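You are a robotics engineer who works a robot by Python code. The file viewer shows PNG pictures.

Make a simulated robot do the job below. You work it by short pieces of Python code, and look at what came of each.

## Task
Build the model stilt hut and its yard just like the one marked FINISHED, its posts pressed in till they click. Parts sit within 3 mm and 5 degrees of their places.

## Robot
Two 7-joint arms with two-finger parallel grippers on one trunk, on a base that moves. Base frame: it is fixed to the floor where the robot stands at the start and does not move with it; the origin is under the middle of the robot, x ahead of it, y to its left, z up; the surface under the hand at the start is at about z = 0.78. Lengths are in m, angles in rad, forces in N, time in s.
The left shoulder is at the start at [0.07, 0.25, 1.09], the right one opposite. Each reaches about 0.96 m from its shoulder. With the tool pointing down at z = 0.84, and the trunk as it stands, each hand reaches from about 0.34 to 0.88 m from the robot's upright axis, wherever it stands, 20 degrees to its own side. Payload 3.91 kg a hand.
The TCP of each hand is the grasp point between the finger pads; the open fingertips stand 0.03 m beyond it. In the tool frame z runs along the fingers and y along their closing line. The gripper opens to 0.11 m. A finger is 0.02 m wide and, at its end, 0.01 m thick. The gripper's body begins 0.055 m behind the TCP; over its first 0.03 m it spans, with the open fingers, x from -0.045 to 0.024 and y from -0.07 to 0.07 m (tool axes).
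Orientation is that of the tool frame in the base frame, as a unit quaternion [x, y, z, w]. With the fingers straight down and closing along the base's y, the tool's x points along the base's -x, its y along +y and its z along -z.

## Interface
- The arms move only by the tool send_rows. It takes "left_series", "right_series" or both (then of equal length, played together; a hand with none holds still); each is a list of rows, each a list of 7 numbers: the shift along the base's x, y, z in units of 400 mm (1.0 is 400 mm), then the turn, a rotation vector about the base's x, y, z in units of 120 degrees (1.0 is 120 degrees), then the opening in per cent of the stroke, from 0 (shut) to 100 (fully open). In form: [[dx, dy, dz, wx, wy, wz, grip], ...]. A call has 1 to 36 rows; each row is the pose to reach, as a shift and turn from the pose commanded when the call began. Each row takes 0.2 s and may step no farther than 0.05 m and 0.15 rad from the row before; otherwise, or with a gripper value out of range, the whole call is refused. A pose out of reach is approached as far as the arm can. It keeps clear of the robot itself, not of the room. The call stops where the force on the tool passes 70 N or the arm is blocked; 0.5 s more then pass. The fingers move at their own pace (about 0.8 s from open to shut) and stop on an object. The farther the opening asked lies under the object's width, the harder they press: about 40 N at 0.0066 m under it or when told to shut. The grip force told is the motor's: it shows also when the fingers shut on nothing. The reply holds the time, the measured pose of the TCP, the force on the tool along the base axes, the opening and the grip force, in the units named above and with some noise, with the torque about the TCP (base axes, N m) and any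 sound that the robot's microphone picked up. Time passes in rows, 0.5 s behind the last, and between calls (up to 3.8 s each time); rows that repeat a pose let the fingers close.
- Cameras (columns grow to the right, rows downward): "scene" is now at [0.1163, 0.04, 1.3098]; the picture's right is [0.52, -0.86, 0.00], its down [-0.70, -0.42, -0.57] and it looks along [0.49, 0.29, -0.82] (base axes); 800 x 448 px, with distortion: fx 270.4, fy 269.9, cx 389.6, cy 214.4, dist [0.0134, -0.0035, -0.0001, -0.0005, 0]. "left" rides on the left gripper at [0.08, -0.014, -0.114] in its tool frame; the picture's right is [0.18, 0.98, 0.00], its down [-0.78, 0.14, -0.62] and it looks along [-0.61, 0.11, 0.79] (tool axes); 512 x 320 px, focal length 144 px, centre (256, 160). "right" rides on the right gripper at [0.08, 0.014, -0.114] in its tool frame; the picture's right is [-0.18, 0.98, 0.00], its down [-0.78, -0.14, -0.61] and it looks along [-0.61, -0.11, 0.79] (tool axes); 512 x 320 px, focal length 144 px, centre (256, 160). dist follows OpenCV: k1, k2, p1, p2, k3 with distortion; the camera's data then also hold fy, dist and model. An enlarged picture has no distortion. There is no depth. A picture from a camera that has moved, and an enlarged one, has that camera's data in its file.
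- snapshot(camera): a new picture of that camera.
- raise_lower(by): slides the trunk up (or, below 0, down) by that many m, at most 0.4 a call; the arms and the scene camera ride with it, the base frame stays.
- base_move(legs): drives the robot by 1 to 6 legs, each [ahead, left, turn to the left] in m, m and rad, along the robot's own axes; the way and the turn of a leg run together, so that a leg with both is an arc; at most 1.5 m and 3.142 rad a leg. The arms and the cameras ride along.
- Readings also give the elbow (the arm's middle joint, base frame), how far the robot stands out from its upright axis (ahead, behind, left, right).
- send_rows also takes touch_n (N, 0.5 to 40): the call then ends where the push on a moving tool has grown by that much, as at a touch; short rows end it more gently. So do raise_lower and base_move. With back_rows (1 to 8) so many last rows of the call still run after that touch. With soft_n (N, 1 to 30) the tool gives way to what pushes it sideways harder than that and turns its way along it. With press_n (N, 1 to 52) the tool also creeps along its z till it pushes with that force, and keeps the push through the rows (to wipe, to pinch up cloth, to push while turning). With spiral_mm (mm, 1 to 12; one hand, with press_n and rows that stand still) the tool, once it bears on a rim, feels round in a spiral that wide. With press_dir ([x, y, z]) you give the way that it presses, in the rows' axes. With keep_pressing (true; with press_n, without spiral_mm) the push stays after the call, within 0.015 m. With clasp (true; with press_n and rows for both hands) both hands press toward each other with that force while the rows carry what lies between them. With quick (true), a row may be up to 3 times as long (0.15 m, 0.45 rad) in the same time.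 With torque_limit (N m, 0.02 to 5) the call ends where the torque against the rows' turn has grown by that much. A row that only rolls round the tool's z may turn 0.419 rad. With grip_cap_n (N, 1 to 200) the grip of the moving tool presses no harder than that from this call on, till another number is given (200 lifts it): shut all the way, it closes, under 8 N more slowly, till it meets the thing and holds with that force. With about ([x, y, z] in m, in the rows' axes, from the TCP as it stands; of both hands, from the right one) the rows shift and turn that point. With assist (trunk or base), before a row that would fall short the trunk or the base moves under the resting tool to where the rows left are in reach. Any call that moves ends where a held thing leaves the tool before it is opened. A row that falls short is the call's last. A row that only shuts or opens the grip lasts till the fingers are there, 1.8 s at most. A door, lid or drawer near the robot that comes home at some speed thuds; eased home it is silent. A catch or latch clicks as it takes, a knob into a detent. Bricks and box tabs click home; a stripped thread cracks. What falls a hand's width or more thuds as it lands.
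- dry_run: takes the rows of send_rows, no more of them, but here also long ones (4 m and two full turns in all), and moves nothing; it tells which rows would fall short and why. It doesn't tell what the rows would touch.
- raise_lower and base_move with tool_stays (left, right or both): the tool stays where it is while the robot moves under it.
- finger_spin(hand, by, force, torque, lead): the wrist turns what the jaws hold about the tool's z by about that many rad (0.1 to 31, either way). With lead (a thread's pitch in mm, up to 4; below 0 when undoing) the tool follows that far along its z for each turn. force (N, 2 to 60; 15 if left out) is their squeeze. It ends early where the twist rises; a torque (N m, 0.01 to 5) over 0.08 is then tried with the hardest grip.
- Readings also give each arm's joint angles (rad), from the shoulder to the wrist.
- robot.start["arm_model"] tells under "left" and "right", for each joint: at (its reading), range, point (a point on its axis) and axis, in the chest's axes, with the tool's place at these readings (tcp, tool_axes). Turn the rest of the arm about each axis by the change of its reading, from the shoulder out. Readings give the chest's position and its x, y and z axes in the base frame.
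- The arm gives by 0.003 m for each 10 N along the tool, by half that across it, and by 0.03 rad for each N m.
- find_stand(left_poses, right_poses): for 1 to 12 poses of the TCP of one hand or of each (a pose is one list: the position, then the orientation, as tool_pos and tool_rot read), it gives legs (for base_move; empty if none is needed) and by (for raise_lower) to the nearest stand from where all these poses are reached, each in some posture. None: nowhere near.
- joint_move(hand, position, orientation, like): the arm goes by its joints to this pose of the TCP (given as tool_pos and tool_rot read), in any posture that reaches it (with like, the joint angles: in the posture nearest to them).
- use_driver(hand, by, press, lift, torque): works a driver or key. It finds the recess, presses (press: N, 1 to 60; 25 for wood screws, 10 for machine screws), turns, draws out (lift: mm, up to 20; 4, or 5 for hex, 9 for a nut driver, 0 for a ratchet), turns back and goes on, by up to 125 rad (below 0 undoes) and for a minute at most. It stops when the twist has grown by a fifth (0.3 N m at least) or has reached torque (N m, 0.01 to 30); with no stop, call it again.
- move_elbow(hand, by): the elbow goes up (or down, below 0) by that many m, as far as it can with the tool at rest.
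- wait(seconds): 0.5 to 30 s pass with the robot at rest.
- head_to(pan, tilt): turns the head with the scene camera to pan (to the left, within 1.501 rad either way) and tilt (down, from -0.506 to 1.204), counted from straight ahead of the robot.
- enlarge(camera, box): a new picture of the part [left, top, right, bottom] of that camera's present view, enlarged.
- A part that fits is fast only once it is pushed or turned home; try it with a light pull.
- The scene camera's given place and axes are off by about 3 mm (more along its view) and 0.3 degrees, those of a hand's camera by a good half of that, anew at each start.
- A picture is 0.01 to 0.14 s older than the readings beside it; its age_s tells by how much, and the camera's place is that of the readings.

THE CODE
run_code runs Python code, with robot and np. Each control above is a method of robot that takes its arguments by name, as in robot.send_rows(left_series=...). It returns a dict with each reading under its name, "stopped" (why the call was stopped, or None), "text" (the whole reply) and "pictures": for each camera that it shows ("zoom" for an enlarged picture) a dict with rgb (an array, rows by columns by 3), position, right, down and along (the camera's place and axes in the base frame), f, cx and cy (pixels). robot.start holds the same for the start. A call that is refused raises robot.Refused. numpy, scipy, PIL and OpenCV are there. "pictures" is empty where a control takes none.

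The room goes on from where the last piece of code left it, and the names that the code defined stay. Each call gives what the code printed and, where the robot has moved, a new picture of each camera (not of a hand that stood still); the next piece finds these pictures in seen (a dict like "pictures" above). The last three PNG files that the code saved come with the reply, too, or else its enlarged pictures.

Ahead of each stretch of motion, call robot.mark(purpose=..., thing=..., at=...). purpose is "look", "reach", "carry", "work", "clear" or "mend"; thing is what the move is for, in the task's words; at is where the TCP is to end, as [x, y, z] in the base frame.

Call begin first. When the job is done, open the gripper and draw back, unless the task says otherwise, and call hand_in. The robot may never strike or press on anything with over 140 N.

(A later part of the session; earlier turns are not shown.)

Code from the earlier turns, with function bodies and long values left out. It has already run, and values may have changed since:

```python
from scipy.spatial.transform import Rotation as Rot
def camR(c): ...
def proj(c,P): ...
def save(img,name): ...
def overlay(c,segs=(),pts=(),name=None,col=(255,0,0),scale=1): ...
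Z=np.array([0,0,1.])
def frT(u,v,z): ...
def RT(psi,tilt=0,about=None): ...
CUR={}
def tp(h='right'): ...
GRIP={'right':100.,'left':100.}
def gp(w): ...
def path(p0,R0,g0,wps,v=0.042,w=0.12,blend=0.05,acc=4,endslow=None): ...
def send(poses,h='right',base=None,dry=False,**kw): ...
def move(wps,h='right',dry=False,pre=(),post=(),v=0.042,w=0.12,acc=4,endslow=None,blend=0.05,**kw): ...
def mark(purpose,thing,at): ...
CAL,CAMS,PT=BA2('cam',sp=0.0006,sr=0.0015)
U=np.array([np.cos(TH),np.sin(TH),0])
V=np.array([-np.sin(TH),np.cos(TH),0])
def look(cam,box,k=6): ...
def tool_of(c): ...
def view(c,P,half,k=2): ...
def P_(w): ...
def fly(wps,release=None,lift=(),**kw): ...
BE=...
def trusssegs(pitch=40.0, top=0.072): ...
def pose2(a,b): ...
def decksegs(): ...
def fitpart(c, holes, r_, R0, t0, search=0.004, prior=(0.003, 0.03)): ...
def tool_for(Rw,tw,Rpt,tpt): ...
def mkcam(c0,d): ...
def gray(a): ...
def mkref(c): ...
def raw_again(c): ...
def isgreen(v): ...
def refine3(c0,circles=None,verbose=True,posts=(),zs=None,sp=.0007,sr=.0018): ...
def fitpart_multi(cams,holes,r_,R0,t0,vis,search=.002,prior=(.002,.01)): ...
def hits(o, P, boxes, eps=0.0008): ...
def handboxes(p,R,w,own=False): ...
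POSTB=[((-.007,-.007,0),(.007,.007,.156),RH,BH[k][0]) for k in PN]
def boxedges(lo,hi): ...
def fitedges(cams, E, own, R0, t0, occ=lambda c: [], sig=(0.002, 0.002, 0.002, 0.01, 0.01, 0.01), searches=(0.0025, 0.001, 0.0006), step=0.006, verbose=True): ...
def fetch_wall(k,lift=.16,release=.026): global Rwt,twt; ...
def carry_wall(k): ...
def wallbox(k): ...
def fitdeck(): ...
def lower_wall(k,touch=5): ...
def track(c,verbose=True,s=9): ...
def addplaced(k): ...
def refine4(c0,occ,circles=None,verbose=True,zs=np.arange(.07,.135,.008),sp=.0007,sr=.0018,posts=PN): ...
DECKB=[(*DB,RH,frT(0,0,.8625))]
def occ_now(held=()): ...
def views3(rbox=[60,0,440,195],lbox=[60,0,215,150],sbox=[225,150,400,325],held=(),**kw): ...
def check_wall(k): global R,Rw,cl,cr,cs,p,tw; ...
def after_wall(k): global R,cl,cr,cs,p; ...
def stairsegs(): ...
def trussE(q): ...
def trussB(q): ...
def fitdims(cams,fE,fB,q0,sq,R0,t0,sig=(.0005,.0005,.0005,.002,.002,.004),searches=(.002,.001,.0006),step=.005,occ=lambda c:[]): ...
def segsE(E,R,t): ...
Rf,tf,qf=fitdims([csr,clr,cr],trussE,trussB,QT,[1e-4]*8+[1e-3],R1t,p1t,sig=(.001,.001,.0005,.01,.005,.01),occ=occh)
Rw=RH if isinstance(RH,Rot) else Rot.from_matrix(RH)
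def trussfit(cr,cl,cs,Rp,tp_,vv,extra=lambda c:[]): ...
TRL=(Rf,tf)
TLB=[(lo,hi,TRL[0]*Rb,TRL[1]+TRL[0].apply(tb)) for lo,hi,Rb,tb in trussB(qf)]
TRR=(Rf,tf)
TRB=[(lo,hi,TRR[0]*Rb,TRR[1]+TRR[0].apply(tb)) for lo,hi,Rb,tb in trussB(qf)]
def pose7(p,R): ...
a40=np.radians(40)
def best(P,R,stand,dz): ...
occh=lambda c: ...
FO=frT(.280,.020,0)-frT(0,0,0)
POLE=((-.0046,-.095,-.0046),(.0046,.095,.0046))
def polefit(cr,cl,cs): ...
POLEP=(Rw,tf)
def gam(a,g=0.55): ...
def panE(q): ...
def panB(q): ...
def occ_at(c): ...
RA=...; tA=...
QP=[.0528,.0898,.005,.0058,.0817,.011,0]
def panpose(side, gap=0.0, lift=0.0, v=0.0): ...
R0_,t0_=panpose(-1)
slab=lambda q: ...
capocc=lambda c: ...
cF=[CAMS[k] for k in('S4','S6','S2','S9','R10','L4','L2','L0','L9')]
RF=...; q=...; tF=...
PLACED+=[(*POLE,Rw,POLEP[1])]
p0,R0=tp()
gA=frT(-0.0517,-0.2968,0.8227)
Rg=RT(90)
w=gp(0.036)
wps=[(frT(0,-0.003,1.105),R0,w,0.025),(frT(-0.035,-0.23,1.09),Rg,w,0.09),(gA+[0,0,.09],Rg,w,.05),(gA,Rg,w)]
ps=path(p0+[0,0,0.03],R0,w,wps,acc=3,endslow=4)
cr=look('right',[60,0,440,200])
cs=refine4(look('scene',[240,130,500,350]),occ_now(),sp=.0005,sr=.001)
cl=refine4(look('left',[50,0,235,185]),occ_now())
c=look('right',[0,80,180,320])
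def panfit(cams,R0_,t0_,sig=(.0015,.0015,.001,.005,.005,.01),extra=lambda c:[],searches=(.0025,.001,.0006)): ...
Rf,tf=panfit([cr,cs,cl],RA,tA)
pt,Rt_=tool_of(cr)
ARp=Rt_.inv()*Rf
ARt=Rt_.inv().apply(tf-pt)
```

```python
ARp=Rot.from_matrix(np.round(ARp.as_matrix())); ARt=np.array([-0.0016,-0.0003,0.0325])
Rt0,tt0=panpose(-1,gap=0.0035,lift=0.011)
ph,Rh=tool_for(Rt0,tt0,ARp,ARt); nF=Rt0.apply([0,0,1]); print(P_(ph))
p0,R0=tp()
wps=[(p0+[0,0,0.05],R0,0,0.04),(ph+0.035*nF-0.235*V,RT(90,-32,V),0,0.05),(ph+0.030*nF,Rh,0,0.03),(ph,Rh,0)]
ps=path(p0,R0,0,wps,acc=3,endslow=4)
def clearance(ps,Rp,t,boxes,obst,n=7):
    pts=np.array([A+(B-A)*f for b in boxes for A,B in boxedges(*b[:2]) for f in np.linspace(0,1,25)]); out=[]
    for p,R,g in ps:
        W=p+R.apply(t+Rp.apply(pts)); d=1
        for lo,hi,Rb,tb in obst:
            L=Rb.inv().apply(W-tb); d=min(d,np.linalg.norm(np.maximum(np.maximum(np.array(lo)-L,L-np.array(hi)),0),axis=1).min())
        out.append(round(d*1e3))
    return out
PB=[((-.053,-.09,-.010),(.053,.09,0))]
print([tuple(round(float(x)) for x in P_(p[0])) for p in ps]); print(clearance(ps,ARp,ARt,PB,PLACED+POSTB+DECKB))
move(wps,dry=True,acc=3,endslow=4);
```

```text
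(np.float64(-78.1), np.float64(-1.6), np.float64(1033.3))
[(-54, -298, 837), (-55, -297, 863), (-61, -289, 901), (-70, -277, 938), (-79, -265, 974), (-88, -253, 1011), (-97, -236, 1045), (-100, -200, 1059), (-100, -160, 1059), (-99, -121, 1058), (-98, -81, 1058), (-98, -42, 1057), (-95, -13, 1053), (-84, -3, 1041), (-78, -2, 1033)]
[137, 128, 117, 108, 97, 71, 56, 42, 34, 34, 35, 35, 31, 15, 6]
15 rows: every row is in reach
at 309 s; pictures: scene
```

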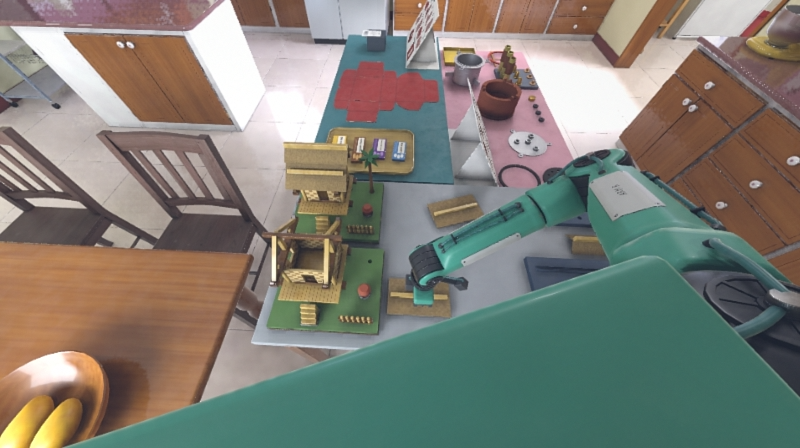

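```python
mark('carry','roof panel',ph)
r=fly(wps,endslow=5)
HELD=[(b[0],b[1],ARp,ARt) for b in panB(QP)]
cr,cl,cs=views3(rbox=[60,0,440,200],lbox=[50,0,235,185],sbox=[220,150,420,350],held=HELD)
pt,Rt_=tool_of(cr)
Rf,tf=panfit([cr,cs,cl],Rt_*ARp,pt+Rt_.apply(ARt),sig=(.0015,.0015,.0015,.01,.02,.01))
def panrel(Rf,tf,side):
    R0_,t0_=panpose(side); d=R0_.inv().apply(tf-t0_); rv=(R0_.inv()*Rf).as_rotvec(); print('panel rel. nominal (x,y,n) mm',(d*1e3).round(2),'rot mrad',(rv*1e3).round(1)); return R0_,d,rv
R0_,d,rv=panrel(Rf,tf,-1); print('in tool',(Rt_.inv().apply(tf-pt)*1e3).round(2))
S=segsE(panE(QP),Rf,tf)
save(np.hstack([overlay(view(c,frT(-.04,0,1.0),.13,800),S) for c in(cs,cl)]),'a.png'); save(overlay(cr,S),'b.png')
```

```text
15 rows: every row is in reach
t 312.6 stopped None | T [ -77.4   -0.4 1031.7] psi 90.07 zdir [ 0.6388  0.0044 -0.7694] | F [-0.1, -0.7, -0.6] M [-0.04, 0.03, -0.02] w 0.0112 gf 39.6
   q [1.52, -0.197, -2.028, 1.833, 0.956, -1.702, 0.927] elbow [  40. -240. 1331.] ["right joints allow a turn about the tool's z of: [2.443, -2.269]"]
refine right edges 25 other 0 [ 0.   -0.37  1.1  -0.04 -0.06 -7.61] inl 17 med px 0.49
refine left edges 2 other 0 [ 0.06  0.02  0.03  0.06 -0.36  0.06] inl 2 med px 0.04
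refine scene edges 32 other 2 [-0.07  0.12 -0.04  0.54  0.39 -0.05] inl 34 med px 0.12
edge fit [-0.02  0.8   0.    0.86 18.69  4.1 ] [(73, 47), (73, 48), (134, 87)]
panel rel. nominal (x,y,n) mm [4.22 1.07 9.29] rot mrad [-0.4 23.4 -3.7]
in tool [-2.4  -0.28 32.5 ]
at 313 s; pictures: scene, right, a.png
```

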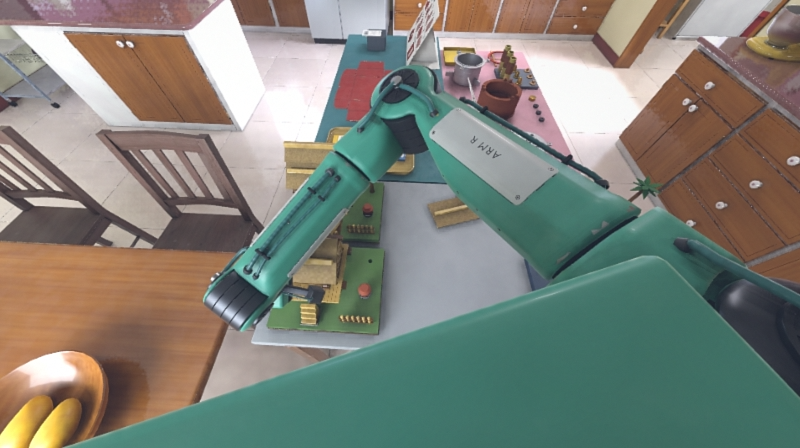

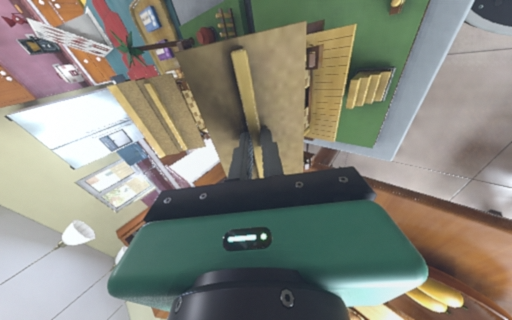

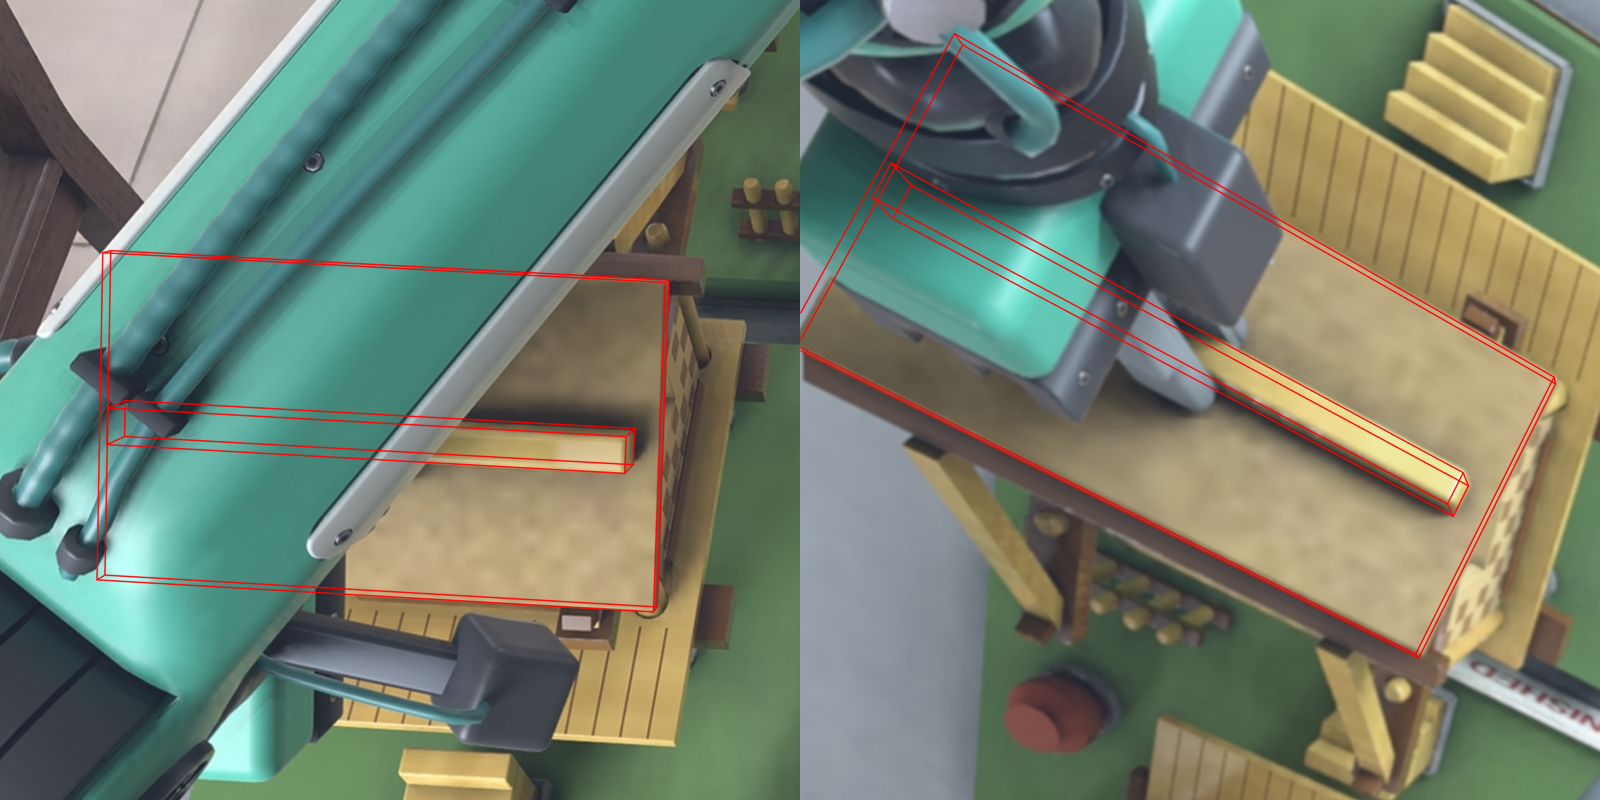

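```python
print([(np.round(np.array(b[0])*1e3,1),np.round(np.array(b[1])*1e3,1),P_(b[3])) for b in DECKB])
print({k:(P_(a),P_(b)) for k,(a,b) in BE.items()})
def refineW(c,E,occ,sp=.0007,sr=.002,searches=(.002,.001,.0006),step=.006):
    o=np.array(c['position']); R,t=fitedges([c],[(A-o,B-o) for A,B in E],[],Rot.identity(),o,occ,sig=(sp,)*3+(sr,)*3,searches=searches,step=step)
    n=dict(c); Ri=R.inv(); n['position']=o+Ri.apply(o-t)
    for k in('right','down','along'): n[k]=Ri.apply(np.array(c[k]))
    return n
def W(E,R,t): return [(t+R.apply(A),t+R.apply(B)) for A,B in E]
EW=[BE[k] for k in('front','right','left','back')]
EW=[(np.array(a),np.array(b)) for a,b in EW]
lo,hi,Rd,td=DECKB[0]
EW+=W([e_ for e_ in boxedges(lo,hi) if min(e_[0][2],e_[1][2])>hi[2]-1e-6],Rd,td)
EW+=W(trussE(qf),*TRL)+W(trussE(qf),*TRR)
EW+=W([(np.array([-.0538,-.0898,0]),np.array([-.0538,.0898,0]))]+[(np.array([-.0538,s*.0898,0]),np.array([.01,s*.0898,0])) for s in(-1,1)],RF,tF)
def withpose(c,ref):
    n=dict(c)
    for k in('position','right','down','along'): n[k]=np.array(ref[k])
    return n
cr0=look('right',[60,0,440,200]); cl0=look('left',[50,0,235,185])
print('left cam now vs before',(np.array(cl0['position'])-CAMS['L11']['position']).round(4),Rot.from_matrix(camR(cl0)@camR(CAMS['L11']).T).as_rotvec().round(4))
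S=[np.array(e_) for e_ in EW]
save(overlay(cr0,S),'a.png'); save(overlay(withpose(cl0,CAMS['L11']),S),'b.png')
```

```text
[(array([-104.5,  -80. ,   -5. ]), array([69.5, 80. ,  0. ]), (np.float64(0.0), np.float64(0.0), np.float64(862.5)))]
{'back': ((np.float64(90.0), np.float64(-180.0), np.float64(804.8)), (np.float64(90.0), np.float64(110.0), np.float64(804.8))), 'right': ((np.float64(-155.0), np.float64(-185.0), np.float64(804.8)), (np.float64(85.0), np.float64(-185.0), np.float64(804.8))), 'left': ((np.float64(-155.0), np.float64(115.0), np.float64(804.8)), (np.float64(85.0), np.float64(115.0), np.float64(804.8))), 'front': ((np.float64(-160.0), np.float64(-180.0), np.float64(804.8)), (np.float64(-160.0), np.float64(110.0), np.float64(804.8)))}
left cam now vs before [-0.0001  0.0005  0.    ] [-0.0003 -0.001   0.0005]
at 313 s; pictures: b.png
```

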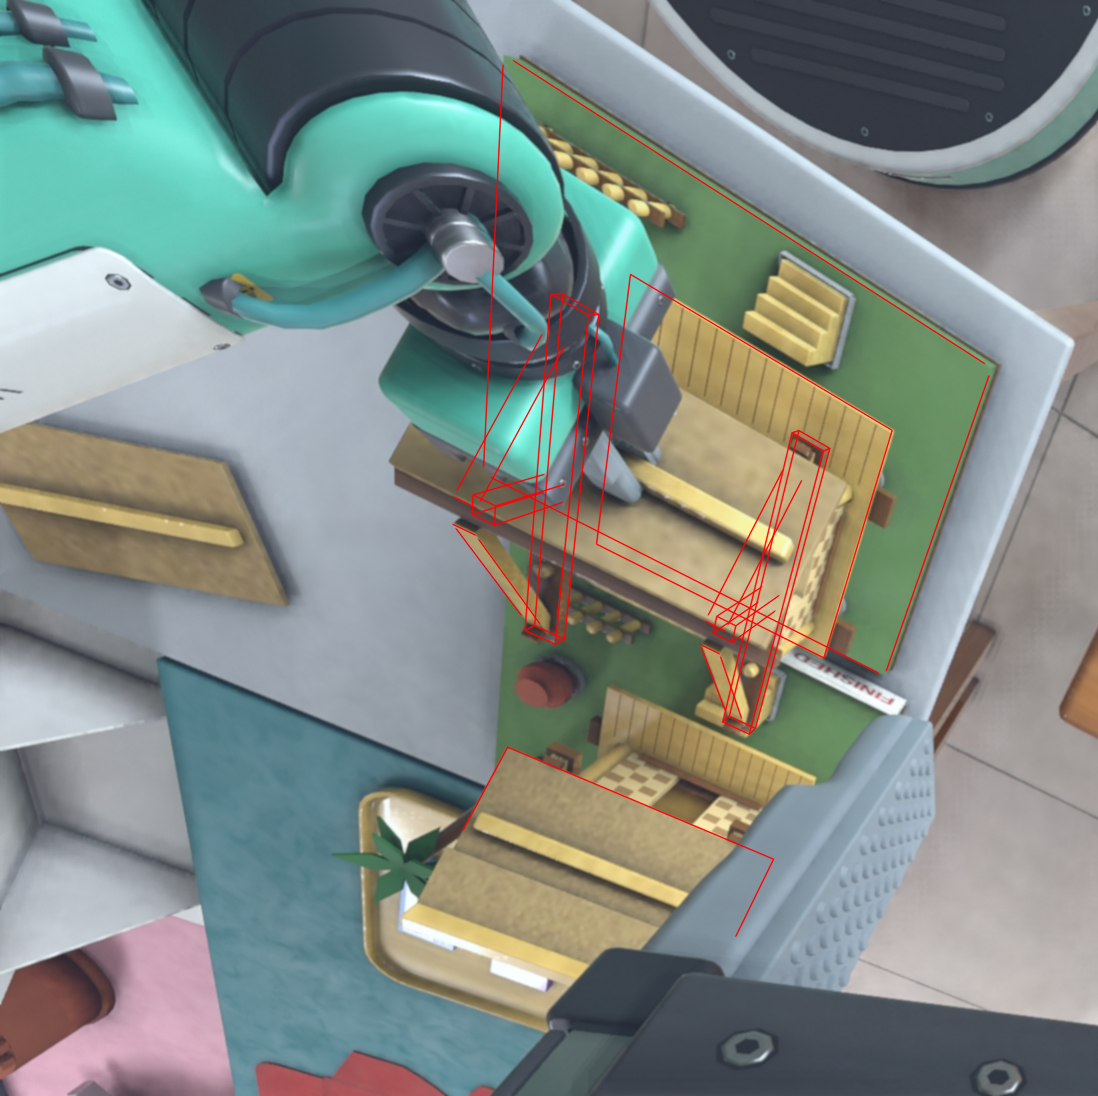

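```python
def armocc(c):
    p,R=tp(); wr=p+R.apply([0,0,-.135]); w2=wr+R.apply([0,0,-.055]); el=np.array(CUR['right_elbow']); d=el-w2; L=np.linalg.norm(d)
    Ra=Rot.align_vectors([d/L],[[0,0,1]])[0]
    return [] if c['cam']=='right' else [((-.055,-.055,-.05),(.055,.055,L+.05),Ra,w2)]
def views4(rbox=[60,0,440,200],lbox=[50,0,235,185],sbox=[220,150,420,350],held=()):
    o=occ_now(held); oc=lambda c:o(c)+armocc(c)
    cr=refineW(look('right',rbox),EW,oc)
    cl=withpose(look('left',lbox),CAMS['L11'])
    cs=withpose(look('scene',sbox),CAMS['S11'])
    cs=refineW(cs,[EW[1],EW[3]]+EW[4:],oc,sp=.0003,sr=.0004); cl=refineW(cl,[EW[1],EW[3]]+EW[4:],oc,sp=.0003,sr=.0004)
    return cr,cl,cs
cr,cl,cs=views4(held=HELD)
pt,Rt_=tool_of(cr)
Rf,tf=panfit([cr,cs,cl],Rt_*ARp,pt+Rt_.apply(ARt),sig=(.0015,.0015,.0015,.01,.02,.01),extra=armocc)
R0_,d,rv=panrel(Rf,tf,-1); print('in tool',(Rt_.inv().apply(tf-pt)*1e3).round(2))
S=segsE(panE(QP),Rf,tf)
save(np.hstack([overlay(view(c,frT(-.04,0,1.0),.13,800),S) for c in(cs,cl)]),'a.png'); save(overlay(cr,S+[np.array(e_) for e_ in EW[:8]])[:,200:2100],'b.png')
```

```text
edge fit [-0.57 -0.05  0.87 -1.76  1.45  0.12] [(164, 129)]
edge fit [-0.04 -1.05  0.14 -0.1  -1.21  0.02] [(98, 74)]
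edge fit [-1.11 -0.    1.92  2.6   0.01 -2.62] [(221, 206)]
edge fit [ 0.42  0.34 -0.09  2.83 31.2  -1.29] [(73, 58), (27, 12), (132, 93)]
panel rel. nominal (x,y,n) mm [3.74 1.85 7.79] rot mrad [ 7.4 34.2 -4.3]
in tool [-1.94 -0.72 32.59]
at 313 s; pictures: a.png, b.png
```

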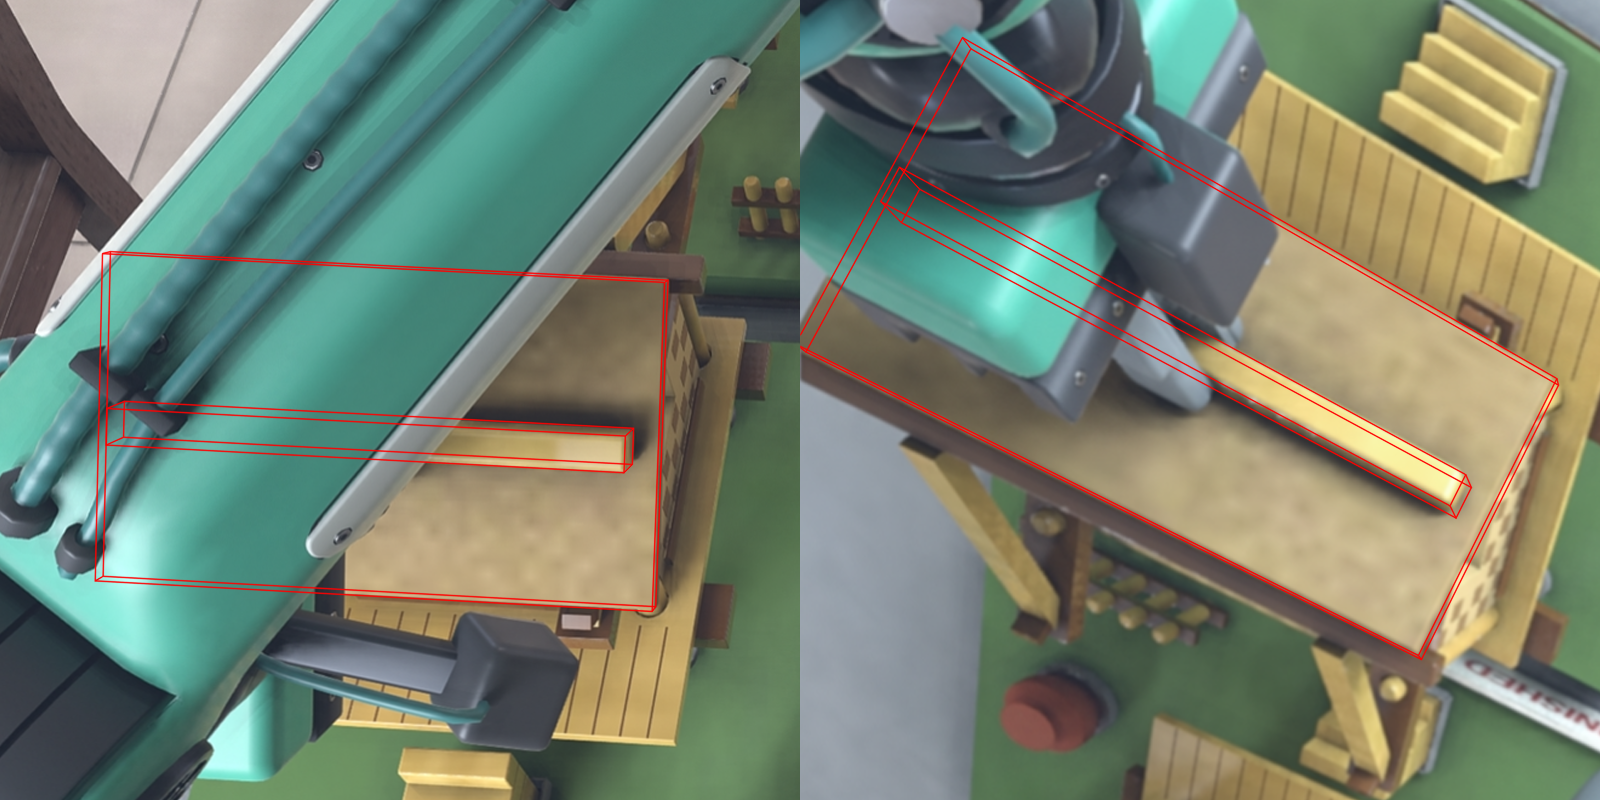

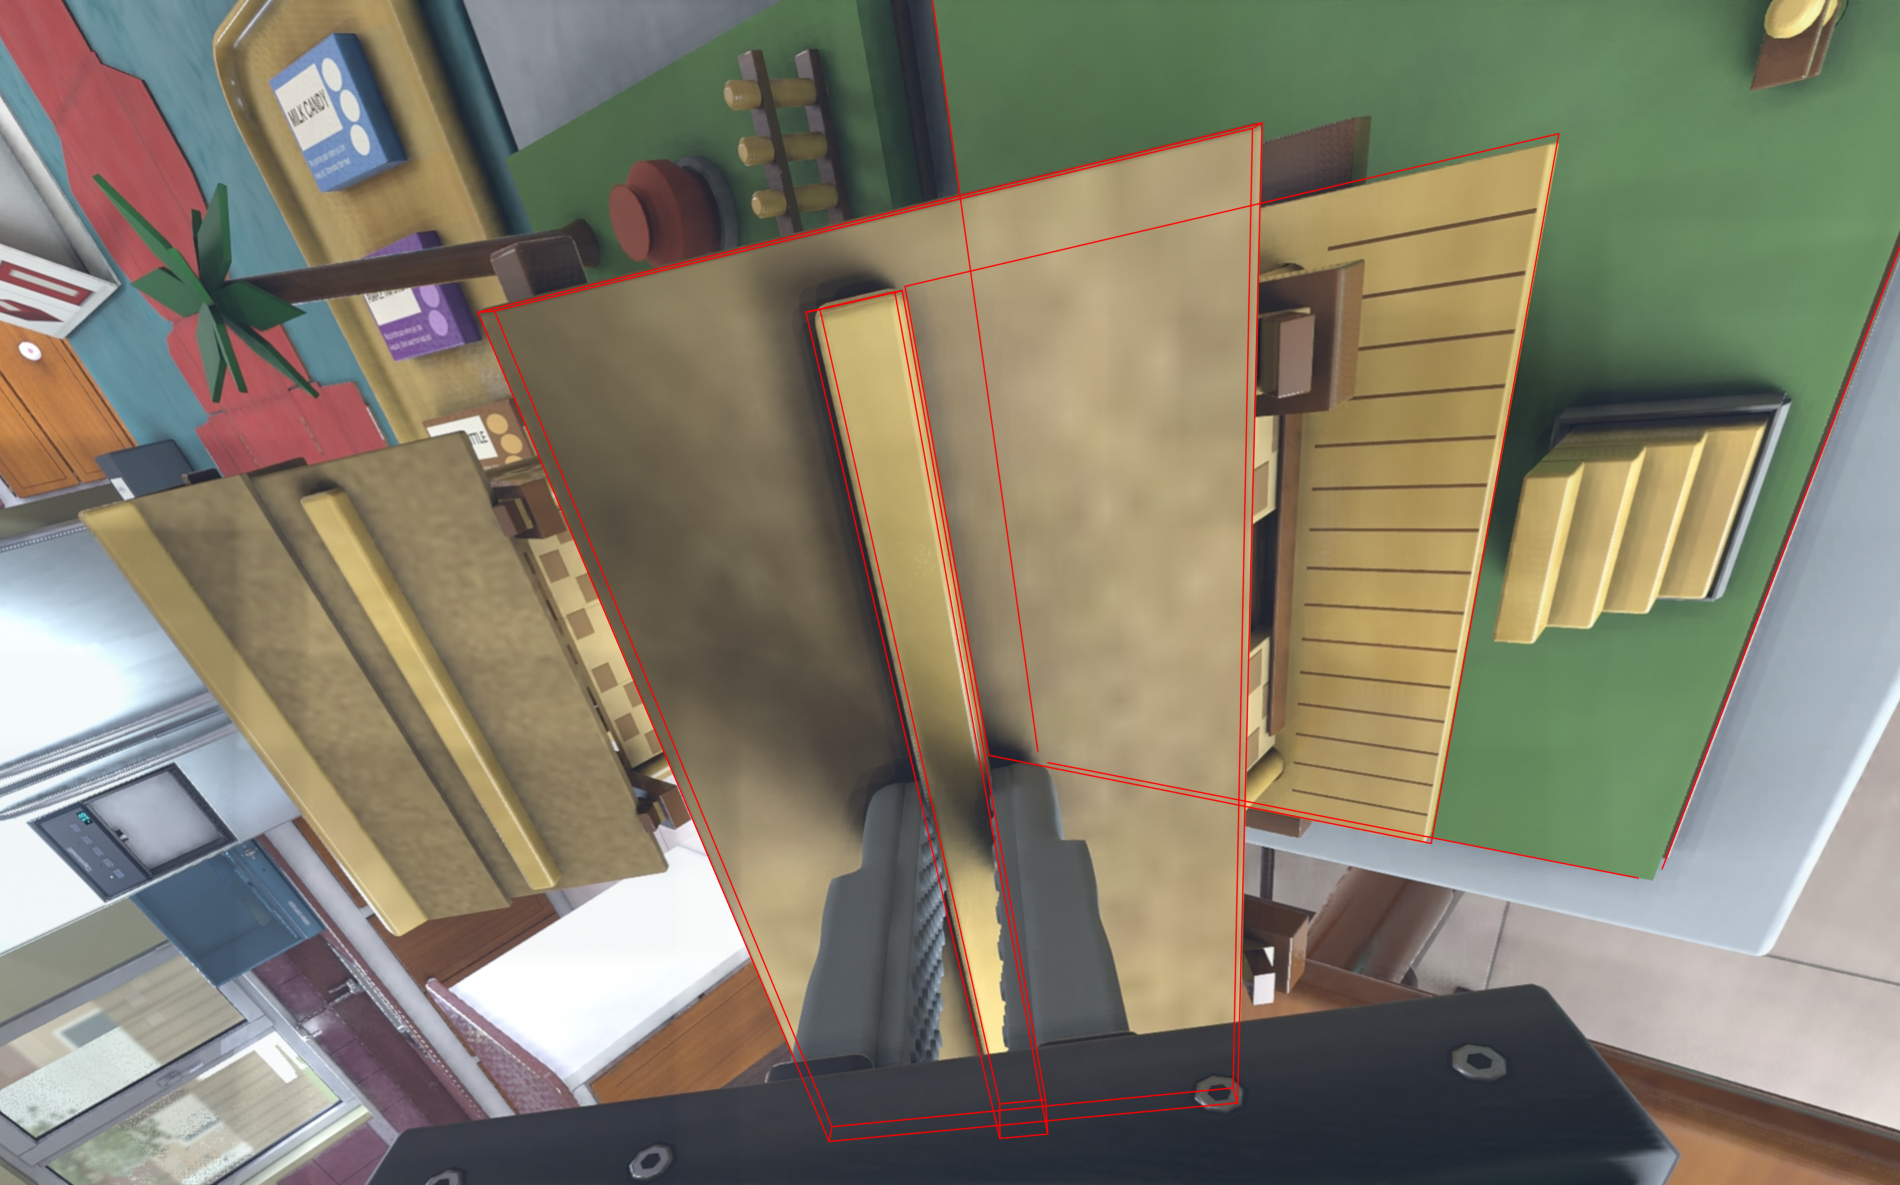

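```python
lo,hi,Rd,td=DECKB[0]
dE=lambda q:[e_ for e_ in boxedges((-q[0],-q[1],-.005),(q[2],q[1],0)) if min(e_[0][2],e_[1][2])>-1e-6]
dB=lambda q:[]
occ_old=lambda c:occ_at(c)+POSTB+PLACED[:4]+([] if c['t']<268 else TLB)+([] if c['t']<285 else TRB)+[(*POLE,Rw,POLEP[1])]*(c['t']>300)
Rdk,tdk,qd=fitdims([CAMS[k] for k in('S4','L4','R5','R7','R8','R10','S11','L11')],dE,dB,[.1045,.08,.0695],[5e-4,5e-4,1e-5],Rd,td,sig=(.001,.001,.0005,.002,.002,.005),occ=occ_old)
EW=[(np.array(BE[k][0]),np.array(BE[k][1])) for k in('right','left','back')]+W(dE(qd),Rdk,tdk)+W(trussE(qf),*TRL)+W(trussE(qf),*TRR)
EW+=W([(np.array([-.0538,-.0898,0]),np.array([-.0538,.0898,0]))]+[(np.array([-.0538,s*.0898,0]),np.array([.01,s*.0898,0])) for s in(-1,1)],RF,tF)
def views4(rbox=[60,0,440,200],lbox=[50,0,235,185],sbox=[220,150,420,350],held=()):
    o=occ_now(held); oc=lambda c:o(c)+armocc(c)
    cr=refineW(look('right',rbox),EW,oc,sp=.0005,sr=.0012)
    cl0=look('left',lbox); cs0=look('scene',sbox)
    print('static cams moved',((np.array(cl0['position'])-CAMS['L11']['position'])*1e3).round(1),((np.array(cs0['position'])-CAMS['S11']['position'])*1e3).round(1))
    return cr,withpose(cl0,CAMS['L11']),withpose(cs0,CAMS['S11'])
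cr,cl,cs=views4(held=HELD)
pt,Rt_=tool_of(cr)
for cams in([cr,cs,cl],[cs,cl]):
    Rf,tf=panfit(cams,Rt_*ARp,pt+Rt_.apply(ARt),sig=(.0015,.0015,.0015,.01,.02,.01),extra=armocc)
    R0_,d,rv=panrel(Rf,tf,-1); print('in tool',(Rt_.inv().apply(tf-pt)*1e3).round(2))
S=segsE(panE(QP),Rf,tf)
save(np.hstack([overlay(view(c,frT(-.04,v_,1.0),.08,800),S+[np.array(e_) for e_ in EW]) for c,v_ in((cs,-.05),(cl,.05))]),'a.png'); save(overlay(cr,S+[np.array(e_) for e_ in EW])[:,200:2100],'b.png')
```

```text
fit [ 3.49 -0.08 -4.24 -0.6   5.72 -4.66] dims [107.84  80.17  69.5 ] [(73, 70), (72, 66), (57, 57), (27, 27), (62, 62), (61, 29), (81, 57), (81, 69)]
edge fit [-0.31 -0.23 -0.7   1.29 -1.05  0.04] [(99, 87)]
static cams moved [-0.1  0.5  0. ] [-0.6  1.9 -1.5]
edge fit [ 0.07  0.06 -0.19  5.76 14.96 -0.01] [(73, 58), (27, 16), (134, 99)]
panel rel. nominal (x,y,n) mm [3.65 1.54 8.83] rot mrad [ 8.4 21.  -1.4]
in tool [-1.66 -0.37 32.69]
edge fit [ -0.01  -0.38  -0.74 -16.3   26.37   7.27] [(27, 15), (133, 116)]
panel rel. nominal (x,y,n) mm [3.57 1.11 8.28] rot mrad [-13.6  32.4   6. ]
in tool [-1.22 -0.29 33.24]
at 313 s; pictures: a.png, b.png
```

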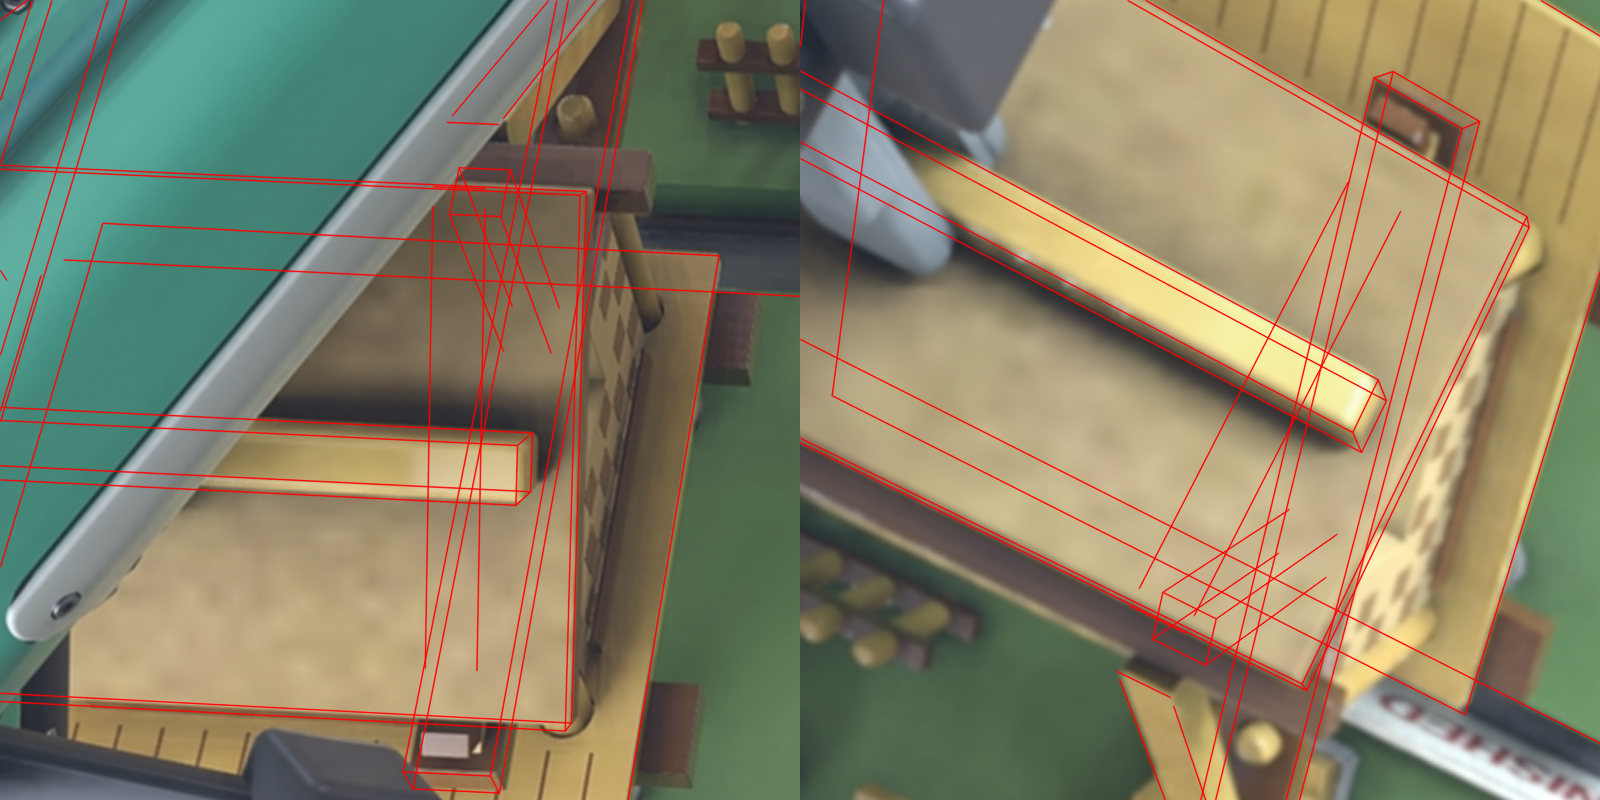

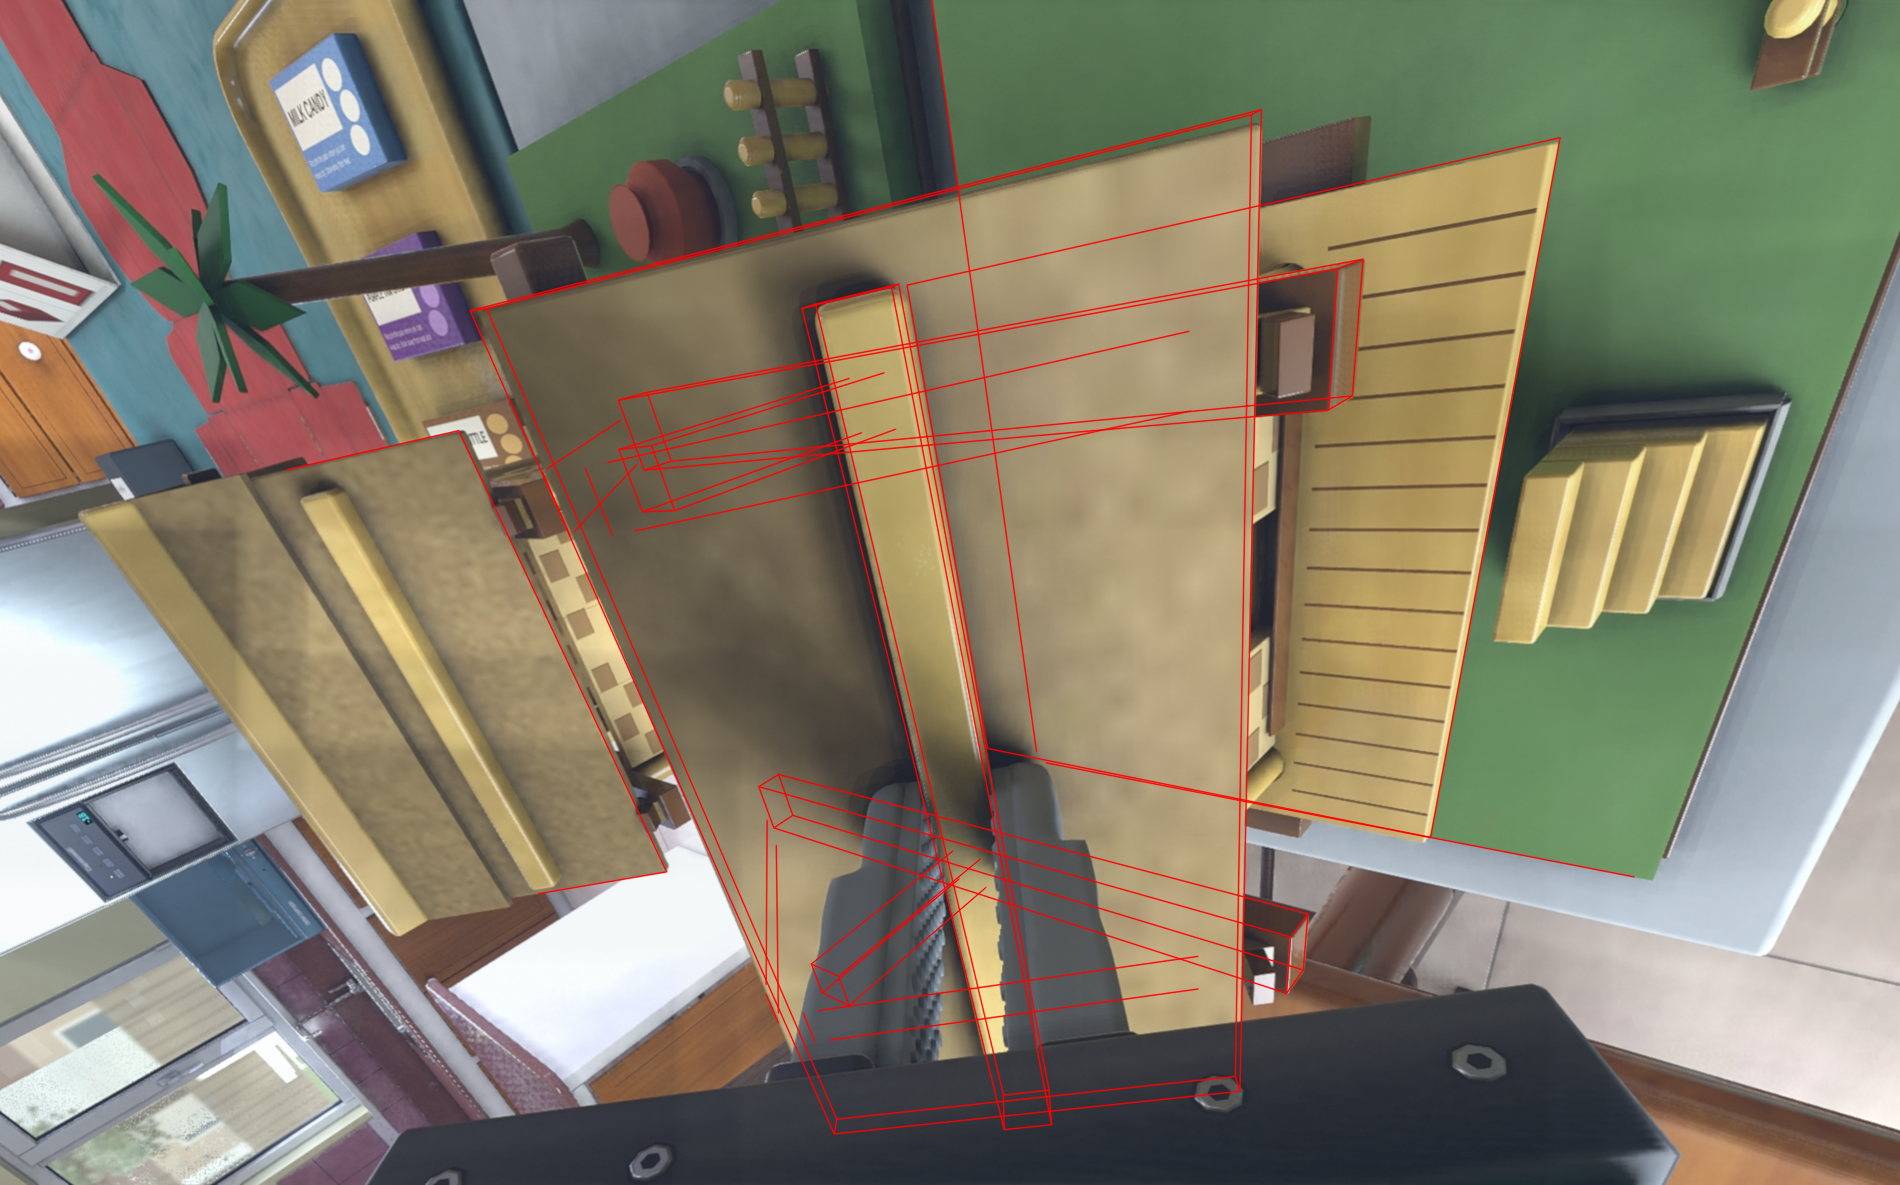

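```python
Rf,tf=panfit([cr,cs,cl],Rt_*ARp,pt+Rt_.apply(ARt),sig=(.0015,.0015,.0015,.005,.02,.01),extra=armocc)
R0_,d,rv=panrel(Rf,tf,-1)
def panmove(Rf,tf,side,pts,step=0.003,damp=(.6,1,1),**kw):
    # pts: panel-frame offsets (x up-slope, y, n) from the nominal seat; rows are relative to the measured pose
    Rn,tn=panpose(side); p,R=tp(); rv=(Rn.inv()*Rf).as_rotvec()*np.array(damp); Rc=Rot.from_rotvec(-Rn.apply(rv)); ps=[]; prev=tf
    for j,x in enumerate(pts):
        tgt=tn+Rn.apply(np.array(x)*[-side,1,1]); m=max(1,int(np.ceil(np.linalg.norm(tgt-prev)/step-1e-6)))
        for i in range(1,m+1):
            Ri=Rot.from_rotvec(Rc.as_rotvec()*(i/m if j==0 else 1)); c=prev+(tgt-prev)*i/m
            ps.append((c+Ri.apply(p-tf),Ri*R,GRIP['right']))
        prev=tgt
    mark('carry','roof panel',ps[-1][0]); return send(ps,**kw)
r=panmove(Rf,tf,-1,[(.003,0,.0065),(.003,0,.0022),(-.0005,0,-.002)],touch_n=4)
cr,cl,cs=views4(held=HELD); pt,Rt_=tool_of(cr)
Rf,tf=panfit([cr,cs,cl],Rt_*ARp,pt+Rt_.apply(ARt),sig=(.0015,.0015,.0015,.005,.02,.01),extra=armocc)
R0_,d,rv=panrel(Rf,tf,-1); S=segsE(panE(QP),Rf,tf)
save(np.hstack([overlay(view(c,frT(-.04,v_,1.0),.08,800),S) for c,v_ in((cs,-.05),(cl,.05))]),'a.png'); save(overlay(cr,S)[:,200:2100],'b.png')
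```

```text
edge fit [ 0.07  0.06 -0.2   5.54 15.05  0.01] [(73, 58), (27, 16), (134, 100)]
panel rel. nominal (x,y,n) mm [3.65 1.54 8.83] rot mrad [ 8.2 21.1 -1.3]
t 314.2 stopped stopped in row 5 (right hand): the force on the tool changed by as much as was asked; the commanded pose now lies on the row's line, as far along as the tool got | T [ -75.    -2.2 1023. ] psi 89.92 zdir [ 0.6515 -0.0011 -0.7587] | F [-0.3, -0.4, 0.6] M [-0.12, 0.1, -0.04] w 0.0112 gf 40.4
   q [1.503, -0.204, -2.059, 1.817, 0.93, -1.696, 0.937] elbow [  40. -239. 1330.] ["right joints allow a turn about the tool's z of: [2.443, -4.014]", "stopped in row 5 (right hand): the force on the tool changed by as much as was asked; the commanded pose now lies on the row's line, as far along as the tool got"]
edge fit [-0.31 -0.52  0.44 -0.01  2.46  0.31] [(123, 98)]
static cams moved [-0.2  0.6 -0.1] [-1.   2.   3.1]
edge fit [ 0.68  0.46  1.26 -5.87 26.24  0.98] [(71, 53), (7, 2), (133, 98)]
panel rel. nominal (x,y,n) mm [0.07 0.46 1.63] rot mrad [-6.7 11.7  1.1]
at 314 s; pictures: scene, right, a.png, b.png
```

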